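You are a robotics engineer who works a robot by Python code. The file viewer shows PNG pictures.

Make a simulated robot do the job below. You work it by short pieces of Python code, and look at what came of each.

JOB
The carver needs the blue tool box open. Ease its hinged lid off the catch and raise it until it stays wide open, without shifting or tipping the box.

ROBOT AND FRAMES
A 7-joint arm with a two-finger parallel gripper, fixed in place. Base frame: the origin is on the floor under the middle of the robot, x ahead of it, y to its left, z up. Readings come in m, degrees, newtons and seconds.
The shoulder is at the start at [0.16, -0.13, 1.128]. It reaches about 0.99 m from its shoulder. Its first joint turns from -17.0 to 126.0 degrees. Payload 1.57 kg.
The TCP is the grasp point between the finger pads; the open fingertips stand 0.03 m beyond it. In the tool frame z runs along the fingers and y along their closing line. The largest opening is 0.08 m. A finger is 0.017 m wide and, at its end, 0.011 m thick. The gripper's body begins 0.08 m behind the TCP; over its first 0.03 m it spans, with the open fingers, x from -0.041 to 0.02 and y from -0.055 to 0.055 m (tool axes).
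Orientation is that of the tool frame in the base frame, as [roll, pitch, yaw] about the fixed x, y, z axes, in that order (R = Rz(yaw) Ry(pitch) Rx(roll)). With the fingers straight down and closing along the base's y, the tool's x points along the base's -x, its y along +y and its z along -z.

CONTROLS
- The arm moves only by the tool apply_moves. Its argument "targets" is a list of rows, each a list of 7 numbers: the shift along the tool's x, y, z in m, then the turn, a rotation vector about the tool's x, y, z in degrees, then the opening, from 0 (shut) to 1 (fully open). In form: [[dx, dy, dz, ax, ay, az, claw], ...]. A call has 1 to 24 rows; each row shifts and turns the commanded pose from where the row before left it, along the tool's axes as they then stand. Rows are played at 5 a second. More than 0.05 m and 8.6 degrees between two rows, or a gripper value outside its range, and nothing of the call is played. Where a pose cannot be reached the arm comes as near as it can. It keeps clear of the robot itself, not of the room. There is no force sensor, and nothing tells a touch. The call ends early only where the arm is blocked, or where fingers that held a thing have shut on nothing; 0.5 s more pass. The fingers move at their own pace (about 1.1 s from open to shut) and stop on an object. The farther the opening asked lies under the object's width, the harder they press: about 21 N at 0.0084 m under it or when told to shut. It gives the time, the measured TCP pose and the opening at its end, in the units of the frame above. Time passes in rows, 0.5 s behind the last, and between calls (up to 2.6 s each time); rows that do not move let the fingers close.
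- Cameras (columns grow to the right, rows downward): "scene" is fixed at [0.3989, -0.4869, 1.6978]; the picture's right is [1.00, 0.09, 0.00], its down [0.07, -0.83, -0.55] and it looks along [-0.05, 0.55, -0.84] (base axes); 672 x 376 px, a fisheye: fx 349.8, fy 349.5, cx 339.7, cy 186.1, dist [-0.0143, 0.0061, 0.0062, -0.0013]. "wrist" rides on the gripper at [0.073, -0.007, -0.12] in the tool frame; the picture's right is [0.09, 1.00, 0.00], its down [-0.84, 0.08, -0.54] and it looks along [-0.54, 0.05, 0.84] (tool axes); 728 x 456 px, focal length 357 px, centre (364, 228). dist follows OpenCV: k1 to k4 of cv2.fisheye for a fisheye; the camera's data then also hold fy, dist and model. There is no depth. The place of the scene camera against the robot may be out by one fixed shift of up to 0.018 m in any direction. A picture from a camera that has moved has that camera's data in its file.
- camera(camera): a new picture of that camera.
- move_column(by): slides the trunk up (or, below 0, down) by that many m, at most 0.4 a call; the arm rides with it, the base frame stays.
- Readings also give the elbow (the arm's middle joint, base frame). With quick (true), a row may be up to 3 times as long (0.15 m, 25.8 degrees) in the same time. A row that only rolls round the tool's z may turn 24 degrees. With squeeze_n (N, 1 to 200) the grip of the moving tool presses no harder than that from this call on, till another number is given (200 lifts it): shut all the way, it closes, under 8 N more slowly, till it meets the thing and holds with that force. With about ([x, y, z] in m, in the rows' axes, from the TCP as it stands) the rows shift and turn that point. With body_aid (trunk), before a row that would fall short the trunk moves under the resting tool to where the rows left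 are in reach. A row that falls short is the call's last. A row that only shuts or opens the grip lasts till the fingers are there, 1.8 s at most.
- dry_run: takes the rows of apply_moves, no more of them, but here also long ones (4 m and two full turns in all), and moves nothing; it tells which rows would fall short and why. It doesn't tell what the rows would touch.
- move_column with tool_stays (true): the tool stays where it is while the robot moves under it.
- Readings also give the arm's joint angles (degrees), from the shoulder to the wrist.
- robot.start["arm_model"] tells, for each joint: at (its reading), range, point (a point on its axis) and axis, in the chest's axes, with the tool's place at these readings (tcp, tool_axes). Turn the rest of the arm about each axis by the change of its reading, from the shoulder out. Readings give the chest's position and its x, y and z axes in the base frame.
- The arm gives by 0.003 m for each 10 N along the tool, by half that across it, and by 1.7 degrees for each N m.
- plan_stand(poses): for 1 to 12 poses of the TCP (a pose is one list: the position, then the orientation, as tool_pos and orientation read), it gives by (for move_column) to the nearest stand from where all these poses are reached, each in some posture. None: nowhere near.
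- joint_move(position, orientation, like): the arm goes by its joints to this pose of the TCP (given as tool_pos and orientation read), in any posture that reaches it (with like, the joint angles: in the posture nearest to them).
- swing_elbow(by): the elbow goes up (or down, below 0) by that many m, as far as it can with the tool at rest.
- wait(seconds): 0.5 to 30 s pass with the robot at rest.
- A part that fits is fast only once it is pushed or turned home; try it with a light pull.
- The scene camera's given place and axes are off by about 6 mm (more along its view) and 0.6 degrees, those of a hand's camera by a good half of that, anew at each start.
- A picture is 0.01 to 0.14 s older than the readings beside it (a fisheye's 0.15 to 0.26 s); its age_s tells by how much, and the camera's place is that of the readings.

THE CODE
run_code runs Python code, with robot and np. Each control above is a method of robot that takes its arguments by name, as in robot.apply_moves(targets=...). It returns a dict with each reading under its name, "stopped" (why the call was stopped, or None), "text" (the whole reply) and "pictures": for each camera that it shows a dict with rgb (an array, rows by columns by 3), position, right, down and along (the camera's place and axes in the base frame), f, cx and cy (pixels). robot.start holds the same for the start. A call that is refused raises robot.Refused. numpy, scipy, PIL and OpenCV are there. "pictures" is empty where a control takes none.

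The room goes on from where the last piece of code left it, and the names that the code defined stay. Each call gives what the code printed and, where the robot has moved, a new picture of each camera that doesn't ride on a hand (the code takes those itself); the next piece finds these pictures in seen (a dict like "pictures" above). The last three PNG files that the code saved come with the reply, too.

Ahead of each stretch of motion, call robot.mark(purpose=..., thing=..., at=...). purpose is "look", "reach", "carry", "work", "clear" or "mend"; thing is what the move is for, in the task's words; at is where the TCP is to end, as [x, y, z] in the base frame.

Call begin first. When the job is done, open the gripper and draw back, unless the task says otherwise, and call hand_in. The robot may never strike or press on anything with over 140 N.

Request:
begin()

```text
The code runs in /workdir/runs/start0.
time: 0.0
tool_pos: [0.5758, 0.1438, 1.3716]
orientation: [-179.9, 0.0, -180.0]
gripper_width: 0.0803
joint angles: [-0.3, 21.2, 51.2, 65.3, -16.7, 100.5, 46.3]
elbow: [0.3264, -0.0968, 1.4946]
trunk travel left (down, up): [-0.703, 0.087]
chest position: [0.1598, 0.0014, 1.1263]
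chest axes: [[1.0, 0.0002, -0.0005], [-0.0002, 1.0, -0.0004], [0.0005, 0.0004, 1.0]]
at 0 s; pictures: scene
```

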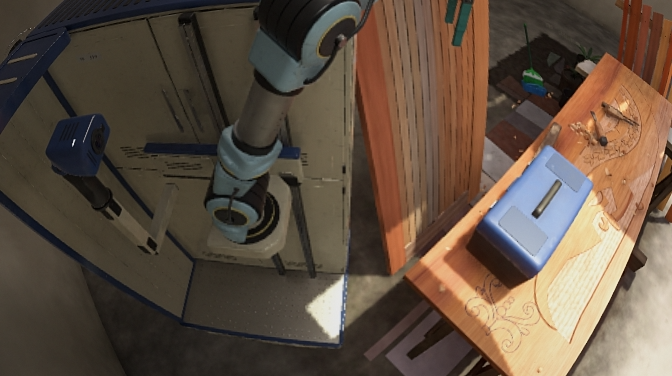

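```python
from PIL import Image
import cv2
print({k:v for k,v in robot.start.items() if k not in('pictures',)})
s=robot.camera(camera='scene'); w=robot.camera(camera='wrist')
for r in (s,w):
    for k,p in r['pictures'].items():
        print(k,{a:b for a,b in p.items() if a!='rgb'})
S0=s['pictures']['scene'];W0=w['pictures']['wrist']
Image.fromarray(S0['rgb']).resize((1344,752),Image.LANCZOS).save('s0.png')
Image.fromarray(S0['rgb'][110:320,430:640]).resize((1050,1050),Image.BICUBIC).save('s0z.png')
Image.fromarray(W0['rgb']).save('w0.png')
```

```text
{'stopped': None, 'text': 'time: 0.0\ntool_pos: [0.5758, 0.1438, 1.3716]\norientation: [-179.9, 0.0, -180.0]\ngripper_width: 0.0803\njoint angles: [-0.3, 21.2, 51.2, 65.3, -16.7, 100.5, 46.3]\nelbow: [0.3264, -0.0968, 1.4946]\ntrunk travel left (down, up): [-0.703, 0.087]\nchest position: [0.1598, 0.0014, 1.1263]\nchest axes: [[1.0, 0.0002, -0.0005], [-0.0002, 1.0, -0.0004], [0.0005, 0.0004, 1.0]]', 'time': 0.0, 'tool_pos': [0.5758, 0.1438, 1.3716], 'orientation': [-179.9, 0.0, -180.0], 'gripper_width': 0.0803, 'joint angles': [-0.3, 21.2, 51.2, 65.3, -16.7, 100.5, 46.3], 'elbow': [0.3264, -0.0968, 1.4946], 'trunk travel left (down, up)': [-0.703, 0.087], 'chest position': [0.1598, 0.0014, 1.1263], 'chest axes': [[1.0, 0.0002, -0.0005], [-0.0002, 1.0, -0.0004], [0.0005, 0.0004, 1.0]], 'arm_model': {'at': [-0.27, 21.2, 51.19, 65.32, -16.67, 100.54, 46.32], 'range': [[-15.0, 124.0], [-18.0, 155.0], [-147.0, 147.0], [2.0, 147.0], [-164.0, 164.0], [-115.0, 115.0], [-172.0, 172.0]], 'point': [[-0.0005, -0.1304, -0.0996], [-0.0005, -0.1305, 0.0004], [0.0431, -0.1303, 0.1131], [0.1676, -0.0994, 0.3672], [0.2485, -0.0308, 0.425], [0.4133, 0.1419, 0.4697], [0.4134, 0.142, 0.3997]], 'axis': [[0.0005, 0.0004, -1.0], [-0.0046, 1.0,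 0.0004], [0.3612, 0.0013, 0.9325], [-0.7296, 0.6232, 0.2817], [0.6785, 0.7112, 0.184], [-0.7235, 0.6904, -0.0003], [0.001, 0.0005, -1.0]], 'slides': [False, False, False, False, False, False, False], 'tcp': [0.4135, 0.142, 0.2447], 'tool_axes': [[-1.0, -0.0003, -0.001], [-0.0003, 1.0, 0.0005], [0.001, 0.0005, -1.0]]}}
scene {'position': array([ 0.3989, -0.4869,  1.6978]), 'right': array([0.9962, 0.0872, 0.    ]), 'down': array([ 0.0728, -0.832 , -0.55  ]), 'along': array([-0.048 ,  0.5479, -0.8351]), 'f': 349.8, 'cx': 339.7, 'cy': 186.1, 'fy': 349.5, 'dist': array([-0.0143,  0.0061,  0.0062, -0.0013]), 'model': 'fisheye', 'age_s': 0.258}
wrist {'position': array([0.5025, 0.1368, 1.4913]), 'right': array([-9.160e-02,  9.958e-01, -4.000e-04]), 'down': array([0.8377, 0.0773, 0.5407]), 'along': array([ 0.5385,  0.0492, -0.8412]), 'f': 357.4, 'cx': 364.0, 'cy': 228.0, 'age_s': 0.111}
at 0 s; pictures: s0.png, s0z.png, w0.png
```

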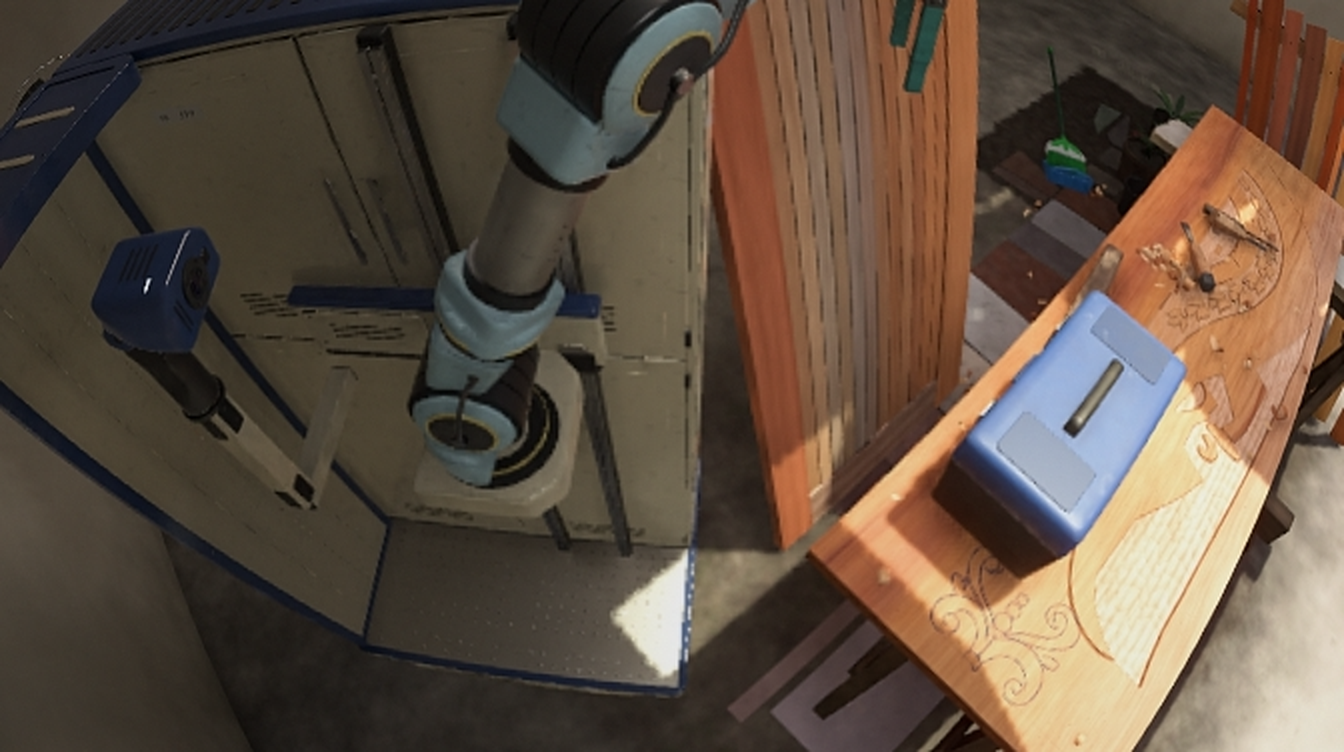

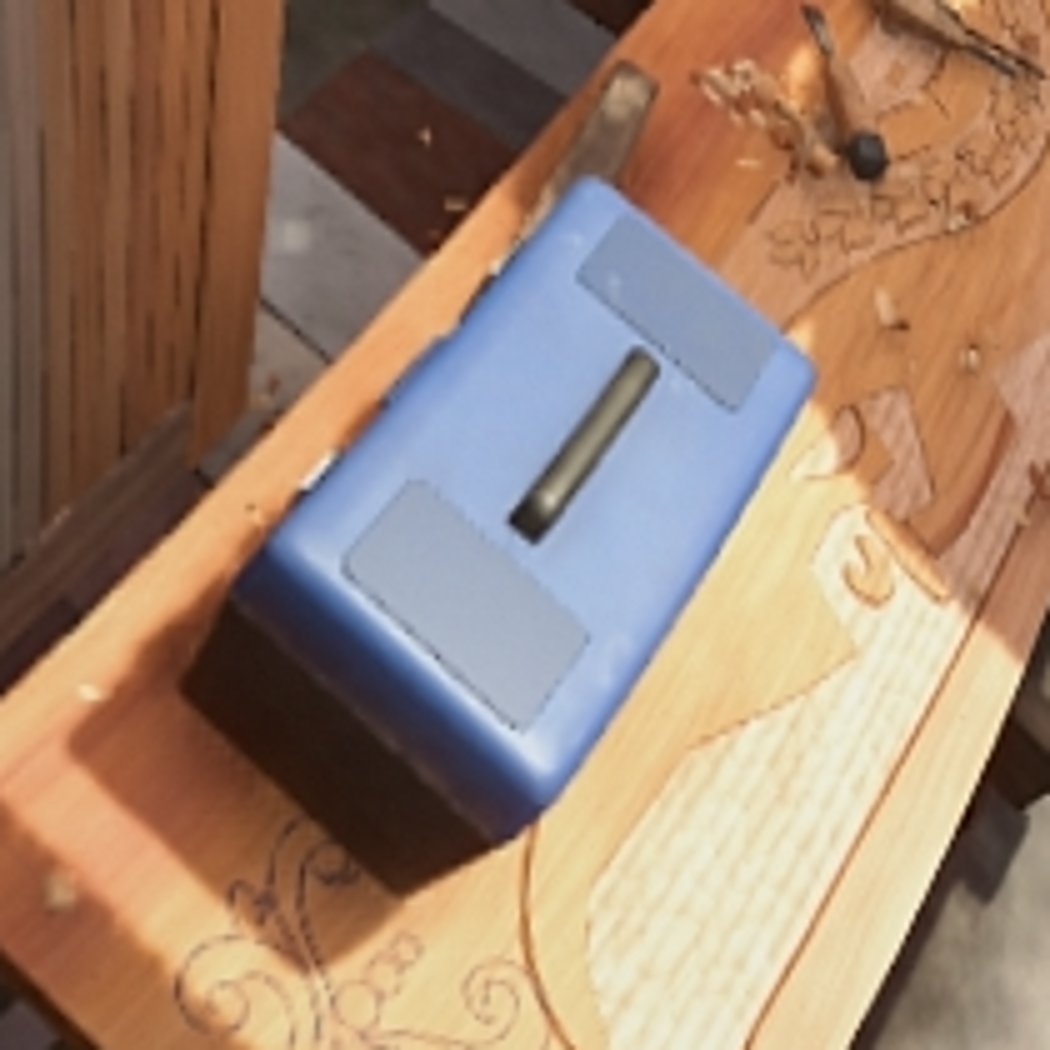

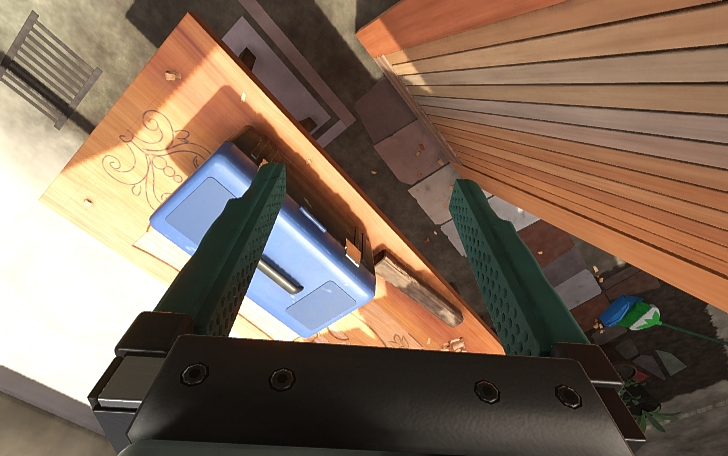

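```python
def crop(p,x0,y0,x1,y1,sc,name,gamma=1.0):
    a=p['rgb'][y0:y1,x0:x1].astype(float)/255
    a=(a**gamma*255).astype(np.uint8)
    Image.fromarray(a).resize(((x1-x0)*sc,(y1-y0)*sc),Image.BICUBIC).save(name)
crop(W0,130,110,400,350,4,'a.png',0.7)
crop(W0,280,180,400,300,8,'b.png',0.6)
crop(S0,460,135,560,255,8,'c.png',0.7)
```

```text
at 0 s; pictures: a.png, b.png, c.png
```

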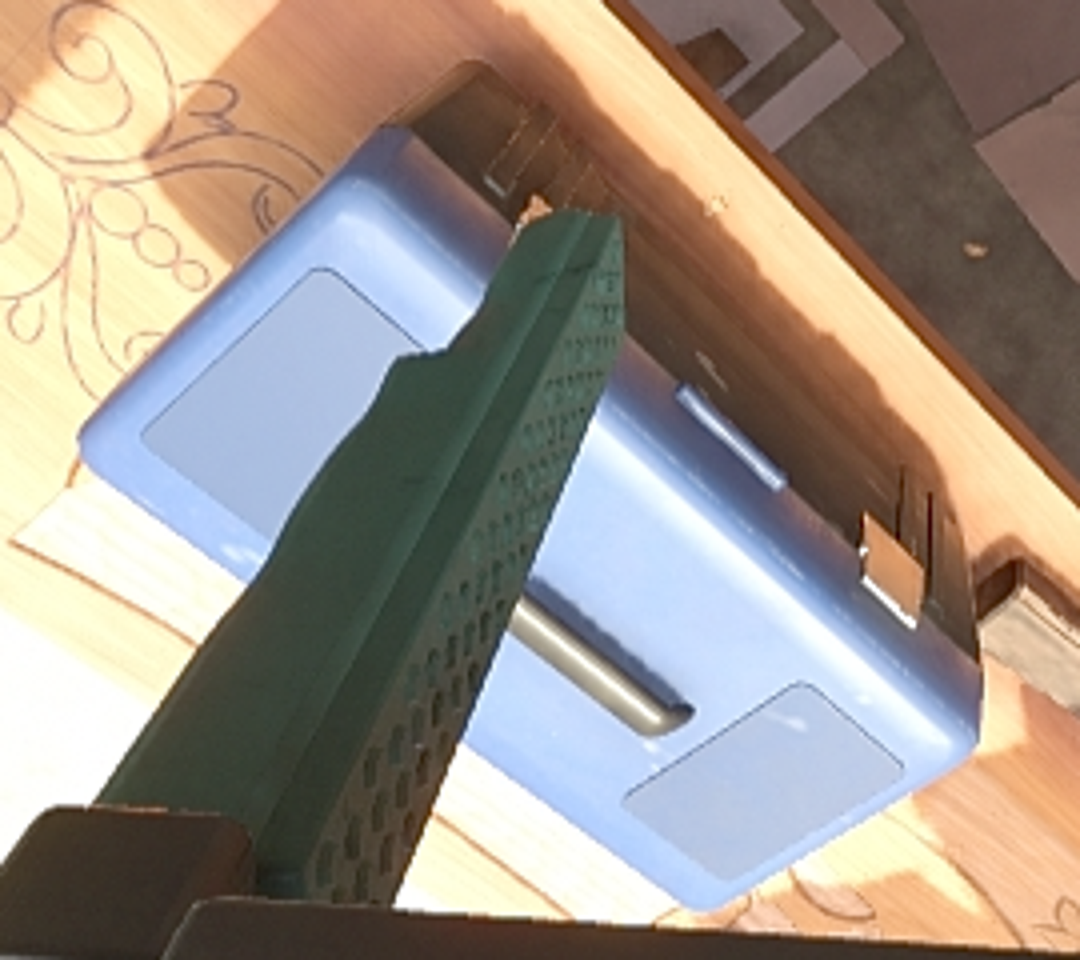

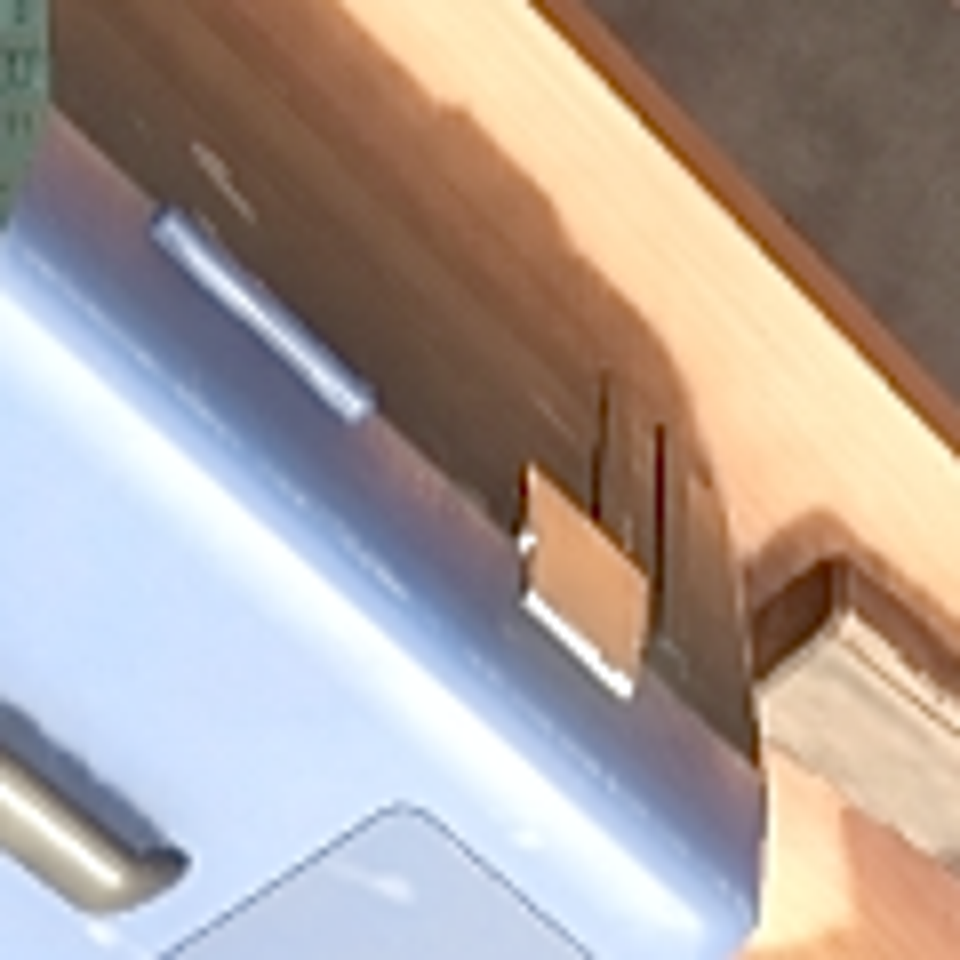

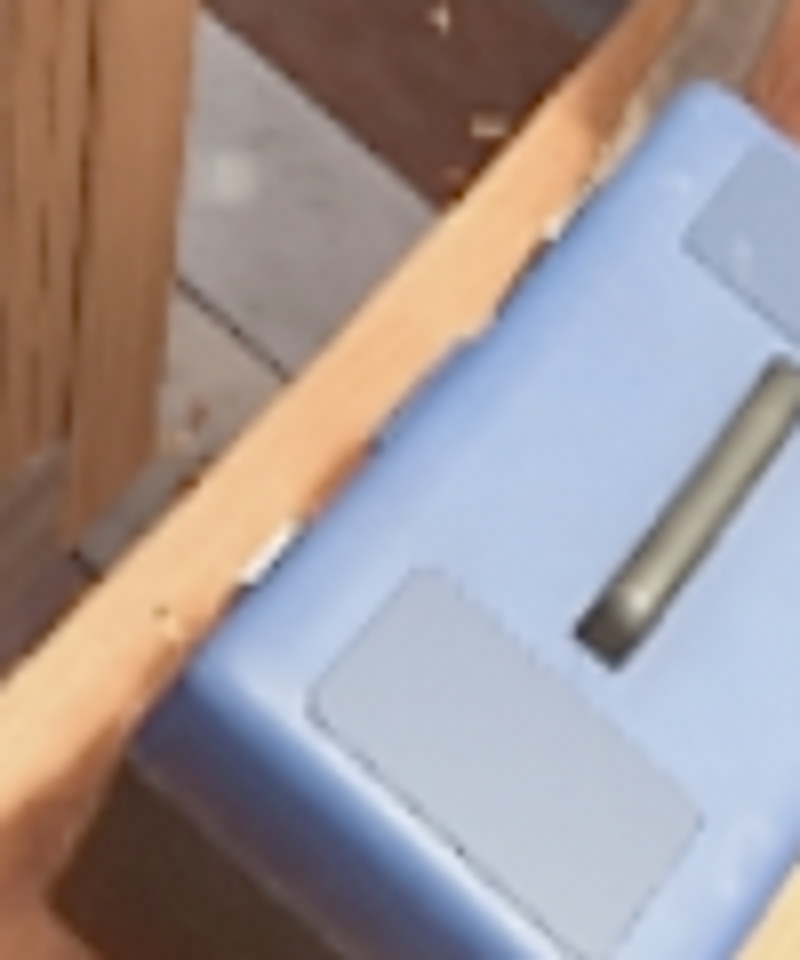

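```python
def ray(p,u,v):
    if p.get('model')=='fisheye':
        K=np.array([[p['f'],0,p['cx']],[0,p['fy'],p['cy']],[0,0,1.]])
        x,y=cv2.fisheye.undistortPoints(np.array([[[u,v]]],float),K,np.array(p['dist'],float))[0,0]
    else:
        x,y=(u-p['cx'])/p['f'],(v-p['cy'])/p['f']
    d=x*np.array(p['right'])+y*np.array(p['down'])+np.array(p['along'])
    return np.array(p['position'],float),d/np.linalg.norm(d)
def proj(p,X):
    X=np.atleast_2d(X)-np.array(p['position'])
    c=np.stack([X@np.array(p['right']),X@np.array(p['down']),X@np.array(p['along'])],1)
    if p.get('model')=='fisheye':
        K=np.array([[p['f'],0,p['cx']],[0,p['fy'],p['cy']],[0,0,1.]])
        return cv2.fisheye.distortPoints((c[:,:2]/c[:,2:])[None],K,np.array(p['dist'],float))[0]
    return c[:,:2]/c[:,2:]*p['f']+[p['cx'],p['cy']]
def tri(*rays):
    A=np.zeros((3,3));b=np.zeros(3)
    for o,d in rays:
        M=np.eye(3)-np.outer(d,d);A+=M;b+=M@o
    X=np.linalg.solve(A,b)
    return X,[np.linalg.norm(np.cross(X-o,d)) for o,d in rays]
def onz(r,z):
    o,d=r;return o+d*(z-o[2])/d[2]
sz=lambda x,y:ray(S0,430+x/5-.5,110+y/5-.5)
wz=lambda x,y:ray(W0,130+x/4-.5,110+y/4-.5)
np.set_printoptions(precision=4,suppress=True)
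for n,a,b in [('A fo',(338,565),(322,263)),('A bo',(520,734),(138,437)),('B fi',(573,275),(803,678)),('B fo',(628,208),(910,768)),('B bo',(782,345),(730,882)),('B bi',(736,414),(620,800)),
 ('lip -',(381,402),(683,385)),('lip +',(441,335),(788,482)),('latch + top',(492,268),(862,578)),('handle +',(645,355),(660,722))]:
    print(n,*tri(sz(*a),wz(*b)))
print('bench corner',*tri(ray(S0,404.5,276),ray(W0,188,12)))
print('chip',*tri(ray(S0,442,288),ray(W0,172,75)))
print('chip2',*tri(ray(S0,448,248),ray(W0,243,96)))
```

```text
A fo [ 0.7594 -0.0844  0.9708] [np.float64(5.03192958910612e-05), np.float64(5.0319295891033636e-05)]
A bo [ 0.8506 -0.1748  0.9696] [np.float64(0.001218920425136416), np.float64(0.0012189204251360913)]
B fi [0.9507 0.1141 0.9776] [np.float64(3.9986671401442926e-05), np.float64(3.998667140194154e-05)]
B fo [1.0055 0.1691 0.9799] [np.float64(0.002696003789534351), np.float64(0.0026960037895341045)]
B bo [1.1045 0.0813 0.972 ] [np.float64(0.0026514409869326317), np.float64(0.0026514409869319864)]
B bi [1.0459 0.0253 0.9742] [np.float64(0.002191469925840265), np.float64(0.00219146992584043)]
lip - [0.8288 0.0502 0.9227] [np.float64(0.0003618505416044702), np.float64(0.000361850541604715)]
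lip + [0.8771 0.0998 0.9251] [np.float64(0.0010159309842821588), np.float64(0.0010159309842824608)]
latch + top [0.9135 0.1381 0.9465] [np.float64(0.0003183937472634837), np.float64(0.0003183937472631313)]
handle + [0.9745 0.049  0.9911] [np.float64(0.0017137844961109894), np.float64(0.0017137844961110937)]
bench corner [ 0.5512 -0.1637  0.7725] [np.float64(0.0010623356103305944), np.float64(0.0010623356103306512)]
chip [ 0.6533 -0.2016  0.7926] [np.float64(0.0015583042131824575), np.float64(0.0015583042131825293)]
chip2 [ 0.6786 -0.0772  0.7878] [np.float64(0.0002690813596098946), np.float64(0.00026908135960974385)]
at 0 s; pictures: none, as the robot has not moved
```

```python
crop(W0,340,0,728,330,3,'a.png',0.7)
crop(S0,330,0,520,300,4,'b.png',0.7)
for n,uv in [('bl',(391,274)),('br',(480,196)),('bm',(405,265))]:
    print(n,onz(ray(S0,*uv),0))
for n,uv in [('a',(358,30)),('b',(373,57)),('c',(385,57)),('d',(455,165)),('e',(462,178))]:
    print(n,onz(ray(W0,*uv),0))
```

```text
bl [0.6098 0.113  0.    ]
br [1.1521 0.6295 0.    ]
bm [0.6821 0.1672 0.    ]
a [0.6018 0.1233 0.    ]
b [0.6861 0.1874 0.    ]
c [0.6819 0.2327 0.    ]
d [1.0877 0.5971 0.    ]
e [1.1468 0.6433 0.    ]
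at 0 s; pictures: a.png, b.png
```

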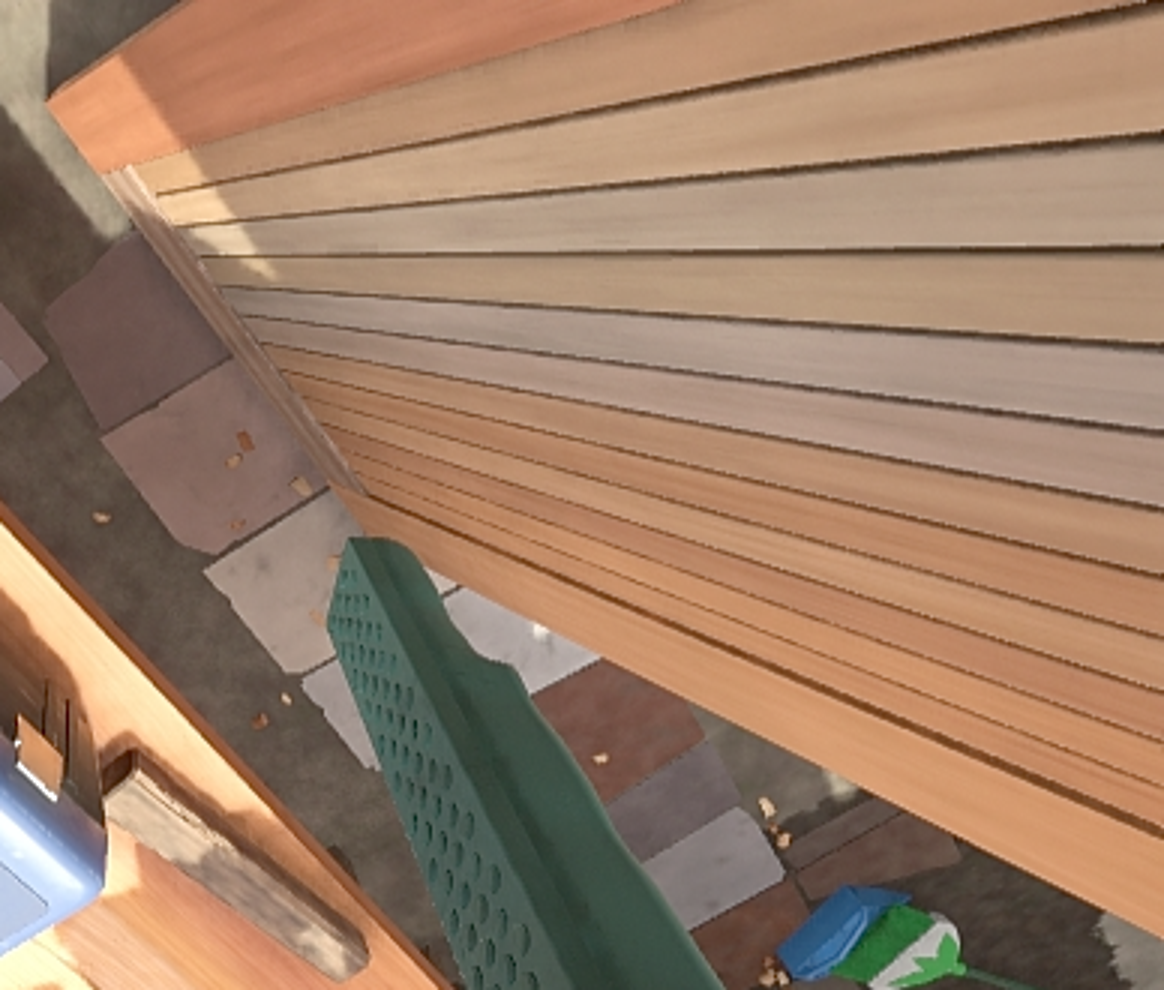

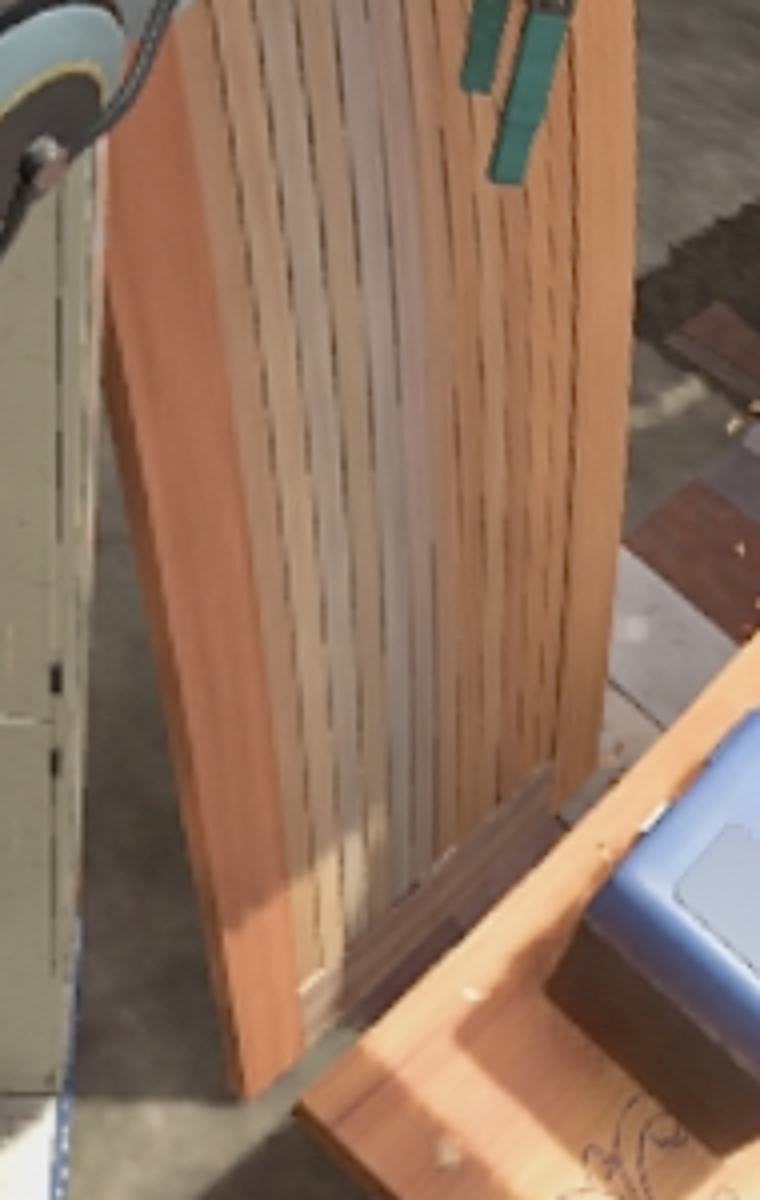

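```python
def line_from(pa,pts_a,pb,pts_b):
    def plane(p,pts):
        D=np.array([ray(p,*q)[1] for q in pts]); n=np.linalg.svd(D)[2][-1]; return n,n@p['position']
    n1,c1=plane(pa,pts_a);n2,c2=plane(pb,pts_b)
    out=[]
    for z in (0,0.5,0.9,1.3,1.6):
        out.append(np.linalg.solve(np.array([n1,n2,[0,0,1]]),[c1,c2,z]))
    return np.array(out),np.degrees(np.arccos(abs(n1@n2)))
wa=lambda x,y:(340+x/3,y/3); sb=lambda x,y:(330+x/4,y/4)
L1=line_from(W0,[wa(105,173),wa(680,0)],S0,[sb(303,1040),sb(172,40),sb(240,480)]);print(L1)
L2=line_from(W0,[wa(440,572),wa(1164,930),wa(800,752)],S0,[sb(600,760),sb(637,20),sb(630,400)]);print(L2)
uu=np.array([0.7035,0.7107,0]);nn=np.array([-0.7107,0.7035,0]);lip=np.array([0.853,0.075,0.924])
for L in(L1,L2):print(np.c_[(L[0]-lip)@uu,(L[0]-lip)@nn,L[0][:,2]])
```

```text
(array([[0.6853, 0.2016, 0.    ],
       [0.5718, 0.3184, 0.5   ],
       [0.481 , 0.4118, 0.9   ],
       [0.3903, 0.5053, 1.3   ],
       [0.3222, 0.5754, 1.6   ]]), np.float64(15.775788845536157))
(array([[1.15  , 0.6444, 0.    ],
       [1.0361, 0.7386, 0.5   ],
       [0.945 , 0.814 , 0.9   ],
       [0.8539, 0.8893, 1.3   ],
       [0.7855, 0.9458, 1.6   ]]), np.float64(7.010382844487606))
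[[-0.0281  0.2083  0.    ]
 [-0.0249  0.3711  0.5   ]
 [-0.0223  0.5013  0.9   ]
 [-0.0197  0.6316  1.3   ]
 [-0.0178  0.7292  1.6   ]]
[[0.6136 0.1895 0.    ]
 [0.6005 0.3367 0.5   ]
 [0.5899 0.4545 0.9   ]
 [0.5794 0.5722 1.3   ]
 [0.5714 0.6606 1.6   ]]
at 0 s; pictures: none, as the robot has not moved
```

```python
from scipy.spatial.transform import Rotation as Ro, Slerp
from scipy.optimize import least_squares
AM=robot.start['arm_model'];P_=np.array(AM['point']);A_=np.array(AM['axis']);q0=np.array(AM['at']);RG=np.array(AM['range'])
def fk(q,chest=np.array([0.1598,0.0014,1.1263]),allp=False):
    R=np.eye(3);t=np.zeros(3);pts=[]
    for i in range(7):
        pts.append(R@P_[i]+t+chest)
        Ri=Ro.from_rotvec(A_[i]/np.linalg.norm(A_[i])*np.radians(q[i]-q0[i])).as_matrix()
        t=t+R@(P_[i]-Ri@P_[i]);R=R@Ri
    p=R@np.array(AM['tcp'])+t+chest;Rt=R@np.array(AM['tool_axes']).T
    return (p,Rt,np.array(pts)) if allp else (p,Rt)
def ik(p,R,qi,chest):
    def f(q):
        a,b=fk(q,chest);return np.r_[(a-p)*100,Ro.from_matrix(b@R.T).as_rotvec()*20,(q-qi)*1e-3]
    r=least_squares(f,np.clip(qi,RG[:,0]+.1,RG[:,1]-.1),bounds=(RG[:,0],RG[:,1]))
    return r.x,np.linalg.norm(r.fun[:3])/100,np.degrees(np.linalg.norm(r.fun[3:6])/20)
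Z=np.array([0,0,1.]);C=np.array([0.93,-0.002,0.922]);H=C-0.10*nn
def lidpose(th,psi,Rr=0.203,du=-0.015,al=0,dt=0.002):
    th=np.radians(th);psi=np.radians(psi)
    r=nn*np.cos(th)+Z*np.sin(th);t=-nn*np.sin(th)+Z*np.cos(th)
    ph=th-np.radians(al)
    r2=nn*np.cos(ph)+Z*np.sin(ph);t2=-nn*np.sin(ph)+Z*np.cos(ph)
    z=-r2*np.cos(psi)+uu*np.sin(psi);y=t2;x=np.cross(y,z)
    corner=H+Rr*r+du*uu+dt*t
    return corner+0.0085*x-0.03*z,np.c_[x,y,z]
def pose6(p,R):return list(map(float,p))+list(map(float,Ro.from_matrix(R).as_euler('xyz',degrees=True)))
for psi in (45,55,60):
  for dz in (0,0.08):
    q=np.array([0,60,20,100,0,-70,0.]);print('psi',psi,'dz',dz)
    for th in (0,30,60,80,90,100,110):
        p,R=lidpose(th,psi);q,e1,e2=ik(p,R,q,np.array([0.1598,0.0014,1.1263+dz]))
        print(th,p,q.round(0),round(e1,4),round(e2,1),np.linalg.norm(p-0.225*R[:,2]-[0.16,-0.13,1.127+dz]).round(3))
```

```text
psi 45 dz 0
0 [0.8162 0.0681 0.924 ] [ 12.  79.  47. 107.  -1. -91.  44.] 0.0 0.0 0.516
30 [0.8388 0.0457 1.0388] [ 28.  67.  69. 111.  27. -64.  43.] 0.0 0.0 0.495
60 [ 0.8992 -0.0141  1.1224] [ 38.  73.  91.  91.  71. -50.   9.] 0.0 0.0 0.589
80 [ 0.9528 -0.0671  1.1491] [ 33.  81. 104.  64.  95. -61. -17.] 0.0 0.0 0.686
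90 [ 0.9812 -0.0952  1.1522] [ 26.  81. 109.  42. 103. -69. -29.] 0.0 0.0 0.737
100 [ 1.0096 -0.1233  1.1484] [ 15.  79. 115.  12. 106. -76. -43.] 0.0113 3.6 0.788
110 [ 1.0371 -0.1505  1.1377] [ 17.  82. 116.  12. 110. -74. -39.] 0.0336 10.5 0.837
psi 45 dz 0.08
0 [0.8162 0.0681 0.924 ] [ 10.  89.  43.  99.  -7. -91.  47.] 0.0 0.0 0.552
30 [0.8388 0.0457 1.0388] [ 25.  75.  63. 110.  18. -66.  47.] 0.0 0.0 0.503
60 [ 0.8992 -0.0141  1.1224] [ 37.  73.  80.  94.  63. -41.  19.] 0.0 0.0 0.576
80 [ 0.9528 -0.0671  1.1491] [ 35.  84.  97.  69.  94. -53. -15.] 0.0 0.0 0.669
90 [ 0.9812 -0.0952  1.1522] [ 29.  87. 103.  50. 104. -62. -28.] 0.0 0.0 0.721
100 [ 1.0096 -0.1233  1.1484] [ 15.  85. 111.  12. 110. -74. -47.] 0.005 1.6 0.774
110 [ 1.0371 -0.1505  1.1377] [ 17.  87. 112.  12. 113. -72. -43.] 0.0287 8.9 0.826
psi 55 dz 0
0 [0.8152 0.0628 0.924 ] [ 17.  78.  44. 110. -11. -82.  47.] 0.0 0.0 0.503
30 [0.8376 0.0407 1.0373] [ 31.  64.  63. 113.  14. -54.  55.] 0.0 0.0 0.484
60 [ 0.8972 -0.0183  1.1197] [30. 46. 50. 95. 39. -6. 69.] 0.0 0.0 0.572
80 [ 0.95   -0.0706  1.1461] [22. 47. 31. 71. 33. 28. 96.] 0.0 0.0 0.663
90 [ 0.9781 -0.0984  1.1492] [ 20.  55.  27.  54.  32.  44. 107.] 0.0 0.0 0.712
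100 [ 1.0061 -0.1261  1.1454] [ 15.  70.  23.  22.  29.  65. 121.] 0.0 0.0 0.76
110 [ 1.0332 -0.153   1.1348] [ 15.  76.  20.  12.  36.  69. 128.] 0.0202 6.2 0.807
psi 55 dz 0.08
0 [0.8152 0.0628 0.924 ] [ 14.  87.  40. 102. -17. -84.  50.] 0.0 0.0 0.54
30 [0.8376 0.0407 1.0373] [ 28.  72.  57. 111.   4. -57.  59.] 0.0 0.0 0.494
60 [ 0.8972 -0.0183  1.1197] [ 33.  58.  56.  97.  29. -15.  69.] 0.0 0.0 0.563
80 [ 0.95   -0.0706  1.1461] [26. 55. 39. 75. 30. 19. 91.] 0.0 0.0 0.65
90 [ 0.9781 -0.0984  1.1492] [ 23.  60.  33.  59.  29.  36. 102.] 0.0 0.0 0.699
100 [ 1.0061 -0.1261  1.1454] [ 19.  71.  30.  34.  27.  55. 114.] 0.0 0.0 0.749
110 [ 1.0332 -0.153   1.1348] [ 16.  82.  27.  12.  29.  66. 124.] 0.0163 5.0 0.798
psi 60 dz 0
0 [0.8151 0.0601 0.924 ] [ 19.  77.  43. 110. -17. -78.  49.] 0.0 0.0 0.5
30 [0.8372 0.0381 1.0364] [ 32.  63.  61. 114.   5. -50.  61.] 0.0 0.0 0.482
60 [ 0.8964 -0.0204  1.1182] [36. 52. 59. 96. 26. -8. 75.] 0.0 0.0 0.566
80 [ 0.9488 -0.0723  1.1443] [30. 52. 45. 74. 27. 22. 95.] 0.0 0.0 0.654
90 [ 0.9767 -0.0999  1.1474] [ 27.  57.  40.  58.  26.  37. 105.] 0.0 0.0 0.701
100 [ 1.0044 -0.1274  1.1436] [ 22.  67.  36.  35.  24.  55. 116.] 0.0 0.0 0.748
110 [ 1.0313 -0.154   1.1331] [ 17.  78.  35.  12.  25.  67. 127.] 0.0137 4.2 0.793
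psi 60 dz 0.08
0 [0.8151 0.0601 0.924 ] [ 16.  86.  38. 102. -22. -80.  53.] 0.0 0.0 0.538
30 [0.8372 0.0381 1.0364] [ 29.  71.  54. 111.  -4. -54.  65.] 0.0 0.0 0.494
60 [ 0.8964 -0.0204  1.1182] [ 37.  62.  60.  98.  15. -15.  77.] 0.0 0.0 0.559
80 [ 0.9488 -0.0723  1.1443] [33. 61. 51. 77. 20. 15. 92.] 0.0 0.0 0.643
90 [ 0.9767 -0.0999  1.1474] [ 30.  64.  46.  62.  21.  30. 101.] 0.0 0.0 0.69
100 [ 1.0044 -0.1274  1.1436] [ 25.  72.  43.  41.  20.  48. 111.] 0.0 0.0 0.738
110 [ 1.0313 -0.154   1.1331] [ 17.  84.  42.  12.  19.  65. 122.] 0.0105 3.2 0.785
at 0 s; pictures: none, as the robot has not moved
```

```python
last=robot.start
def cur(r=None):
    r=r or last
    return np.array(r['tool_pos']),Ro.from_euler('xyz',r['orientation'],degrees=True).as_matrix()
def rows_from(poses,grips,start=None):
    p,R=start or cur();rows=[]
    for (p2,R2),g in zip(poses,grips):
        rows.append([float(v) for v in np.r_[R.T@(p2-p),Ro.from_matrix(R.T@R2).as_rotvec(degrees=True),g]]);p,R=p2,R2
    return rows
def ease(n,k=2):
    w=np.minimum(1,np.minimum((np.arange(n)+1)/(k+1),(n-np.arange(n))/(k+1)));return np.cumsum(w)/w.sum()
def interp(a,b,n,k=2):
    sl=Slerp([0,1],Ro.from_matrix([a[1],b[1]]))
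    return [(a[0]+(b[0]-a[0])*s,sl(min(s,1)).as_matrix()) for s in ease(n,k)]
pg,Rg=lidpose(0,55)
pre=(pg-0.04*Rg[:,2]+0.04*nn+0.003*Z,Rg)
ps=interp(cur(),pre,18)
rows=rows_from(ps,np.interp(np.arange(18),[0,8,17],[1,1,0.5]))
print(pre[0],np.abs(np.array(rows)).max(0),np.linalg.norm(np.array(rows)[:,3:6],axis=1).max())
print(robot.dry_run(targets=rows)['text'])
q=q0.copy()
for p,R in ps:
    q,e1,e2=ik(p,R,q,np.array([0.1598,0.0014,1.1263]));pts=fk(q,allp=True)[2];print(q.round(0),pts[3],pts[5],round(e1,4))
for z in (0,0.1,0.2):print(onz(ray(S0,348,275),z),onz(ray(S0,342,346),z))
```

```text
[0.7474 0.0838 0.927 ] [0.0091 0.0265 0.0282 4.6202 3.8501 3.8568 1.    ] 7.144479786190073
every row is in reach
[  1.  20.  51.  68. -16.  97.  47.] [ 0.3228 -0.1029  1.496 ] [0.5743 0.137  1.5872] 0.0
[  5.  18.  51.  74. -13.  88.  47.] [ 0.3071 -0.1124  1.5031] [0.5709 0.1229 1.5676] 0.0
[10. 14. 50. 83. -9. 76. 47.] [ 0.2849 -0.1209  1.5113] [0.5649 0.1028 1.5362] 0.0
[14. 11. 49. 91. -6. 64. 47.] [ 0.2664 -0.1248  1.5169] [0.5583 0.0843 1.5023] 0.0
[16.  9. 49. 99. -3. 52. 48.] [ 0.2535 -0.1264  1.5202] [0.5512 0.0675 1.4661] 0.0
[ 18.   8.  48. 106.  -0.  39.  48.] [ 0.2477 -0.1277  1.5216] [0.5439 0.0528 1.4278] 0.0
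[ 19.   9.  48. 112.   1.  27.  49.] [ 0.25   -0.1303  1.5211] [0.5367 0.0401 1.3875] 0.0
[ 18.  10.  46. 118.   2.  14.  51.] [ 0.2606 -0.1333  1.5185] [0.5299 0.0297 1.3453] 0.0
[ 14.  13.  41. 123.   3.   0.  53.] [ 0.2782 -0.1327  1.5135] [0.5238 0.0218 1.3015] 0.0
[ 11.  17.  38. 127.   5. -13.  52.] [ 0.3056 -0.1335  1.504 ] [0.5186 0.0162 1.2564] 0.0
[  9.  22.  36. 130.   7. -28.  52.] [ 0.3421 -0.1363  1.4877] [0.5146 0.0132 1.2102] 0.0
[  8.  29.  35. 132.   7. -41.  53.] [ 0.3841 -0.1385  1.4631] [0.512  0.0126 1.1632] 0.0
[  7.  37.  34. 132.   6. -55.  54.] [ 0.4273 -0.1389  1.4297] [0.5109 0.0144 1.1157] 0.0
[  5.  45.  33. 131.   5. -67.  56.] [ 0.4674 -0.1371  1.3889] [0.5117 0.0185 1.0681] 0.0
[  4.  53.  32. 129.   3. -78.  58.] [ 0.5013 -0.1332  1.3429] [0.5144 0.0249 1.0205] 0.0
[  3.  61.  31. 125.   1. -87.  60.] [ 0.5276 -0.1278  1.2945] [0.5191 0.0333 0.9734] 0.0
[  2.  66.  30. 121.   0. -92.  62.] [ 0.5407 -0.1237  1.2618] [0.5235 0.0399 0.9424] 0.0
[  2.  68.  30. 120.   0. -95.  62.] [ 0.5461 -0.1216  1.2455] [0.5261 0.0436 0.927 ] 0.0
[0.3905 0.0918 0.    ] [ 0.3913 -0.2758  0.    ]
[0.391  0.0577 0.1   ] [ 0.3917 -0.2882  0.1   ]
[0.3915 0.0236 0.2   ] [ 0.3922 -0.3007  0.2   ]
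at 0 s; pictures: scene
```

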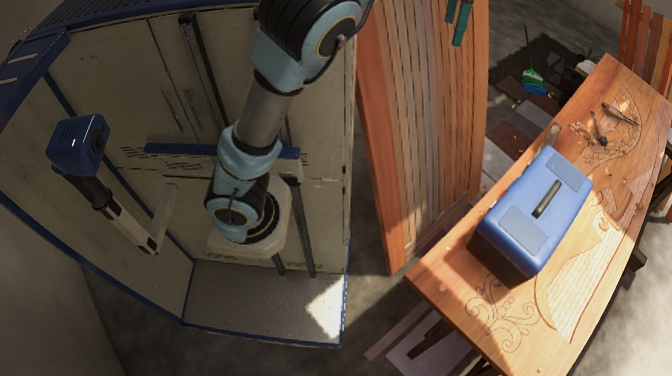

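```python
robot.mark(purpose='reach',thing="lip of the blue tool box's lid",at=[float(v) for v in pre[0]])
last=robot.apply_moves(targets=rows);print(last['text'])
cmd=pre
W1=robot.camera(camera='wrist')['pictures']['wrist']
crop(W1,0,0,728,456,2,'a.png',0.8)
print({a:b for a,b in W1.items() if a!='rgb'})
```

```text
time: 4.1
tool_pos: [0.7469, 0.0838, 0.9247]
orientation: [89.9, -0.1, 100.1]
gripper_width: 0.0399
joint angles: [0.5, 67.9, 28.7, 119.7, 0.7, -95.4, 63.9]
elbow: [0.544, -0.1162, 1.2456]
joints allow a turn about the tool's z of: [160.0, -250.0]
trunk travel left (down, up): [-0.703, 0.087]
chest position: [0.16, 0.0013, 1.126]
chest axes: [[1.0, 0.0, -0.0006], [0.0, 1.0, -0.0003], [0.0006, 0.0003, 1.0]]
{'position': array([0.6141, 0.1345, 0.9188]), 'right': array([-0.0186,  0.0866,  0.9961]), 'down': array([-0.3842, -0.9203,  0.0728]), 'along': array([ 0.9231, -0.3813,  0.0505]), 'f': 357.4, 'cx': 364.0, 'cy': 228.0, 'age_s': 0.082}
at 4 s; pictures: scene, a.png
```

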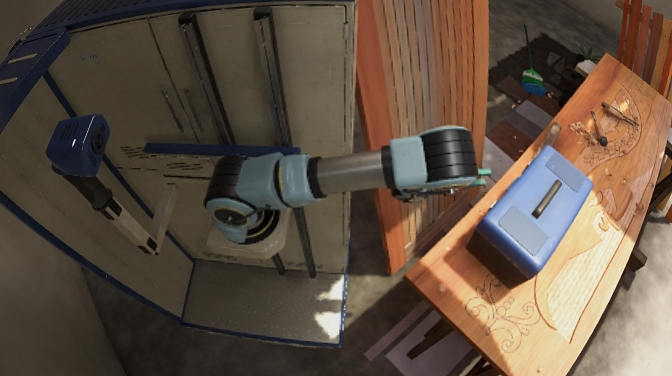

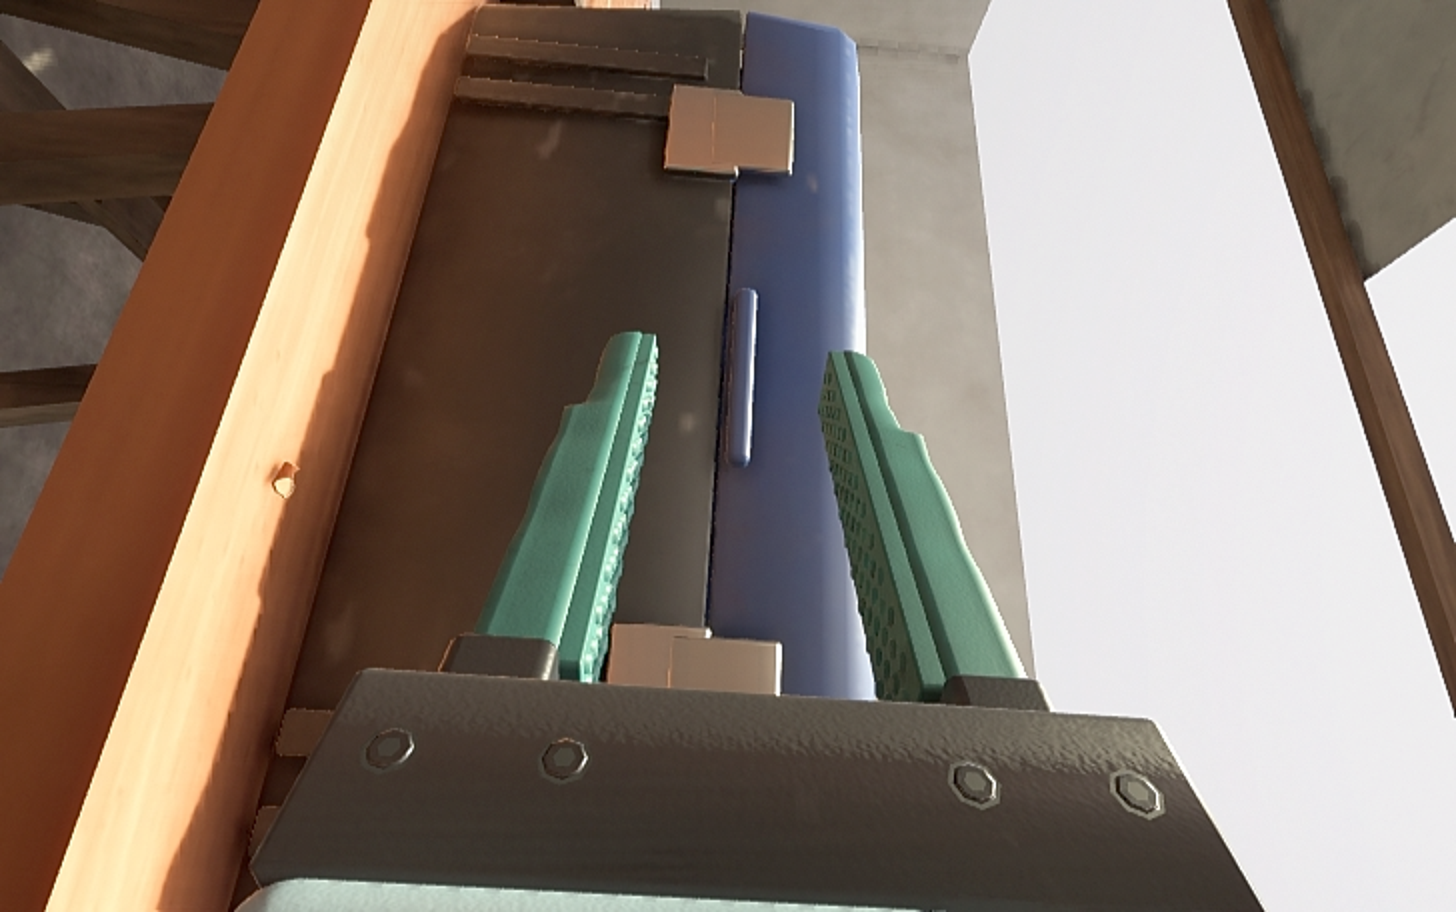

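```python
def avg(cam,n=6):
    ps=[robot.camera(camera=cam)['pictures'][cam] for i in range(n)]
    p=dict(ps[-1]);p['rgb']=np.mean([q['rgb'] for q in ps],0).round().astype(np.uint8);return p
def gcrop(p,x0,y0,x1,y1,sc,name,gamma=0.7,pts=None,lines=None,step=10):
    from PIL import ImageDraw
    a=p['rgb'][y0:y1,x0:x1].astype(float)/255
    im=Image.fromarray((a**gamma*255).astype(np.uint8)).resize(((x1-x0)*sc,(y1-y0)*sc),Image.BICUBIC)
    d=ImageDraw.Draw(im);T=lambda q:((q[0]-x0+.5)*sc,(q[1]-y0+.5)*sc)
    for x in range(-(-x0//step)*step,x1,step):d.line([T((x,y0-.5)),(T((x,y0))[0],8)],fill='yellow');d.text((T((x,y0))[0]+2,8),str(x),fill='yellow')
    for y in range(-(-y0//step)*step,y1,step):d.line([T((x0-.5,y)),(8,T((x0,y))[1])],fill='yellow');d.text((10,T((x0,y))[1]-5),str(y),fill='yellow')
    if pts is not None:
        for q in proj(p,pts):
            a,b=T(q);d.ellipse([a-3,b-3,a+3,b+3],outline='red')
    for L in lines or []:
        L=np.array(L);LL=np.vstack([np.linspace(L[i],L[i+1],8) for i in range(len(L)-1)])
        d.line([T(q) for q in proj(p,LL)],fill='red')
    im.save(name)
gcrop(W1,290,130,450,250,8,'a.png')
gcrop(W1,290,0,450,110,8,'b.png')
gcrop(W0,290,195,385,285,11,'c.png')
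```

```text
at 4 s; pictures: a.png, b.png, c.png
```

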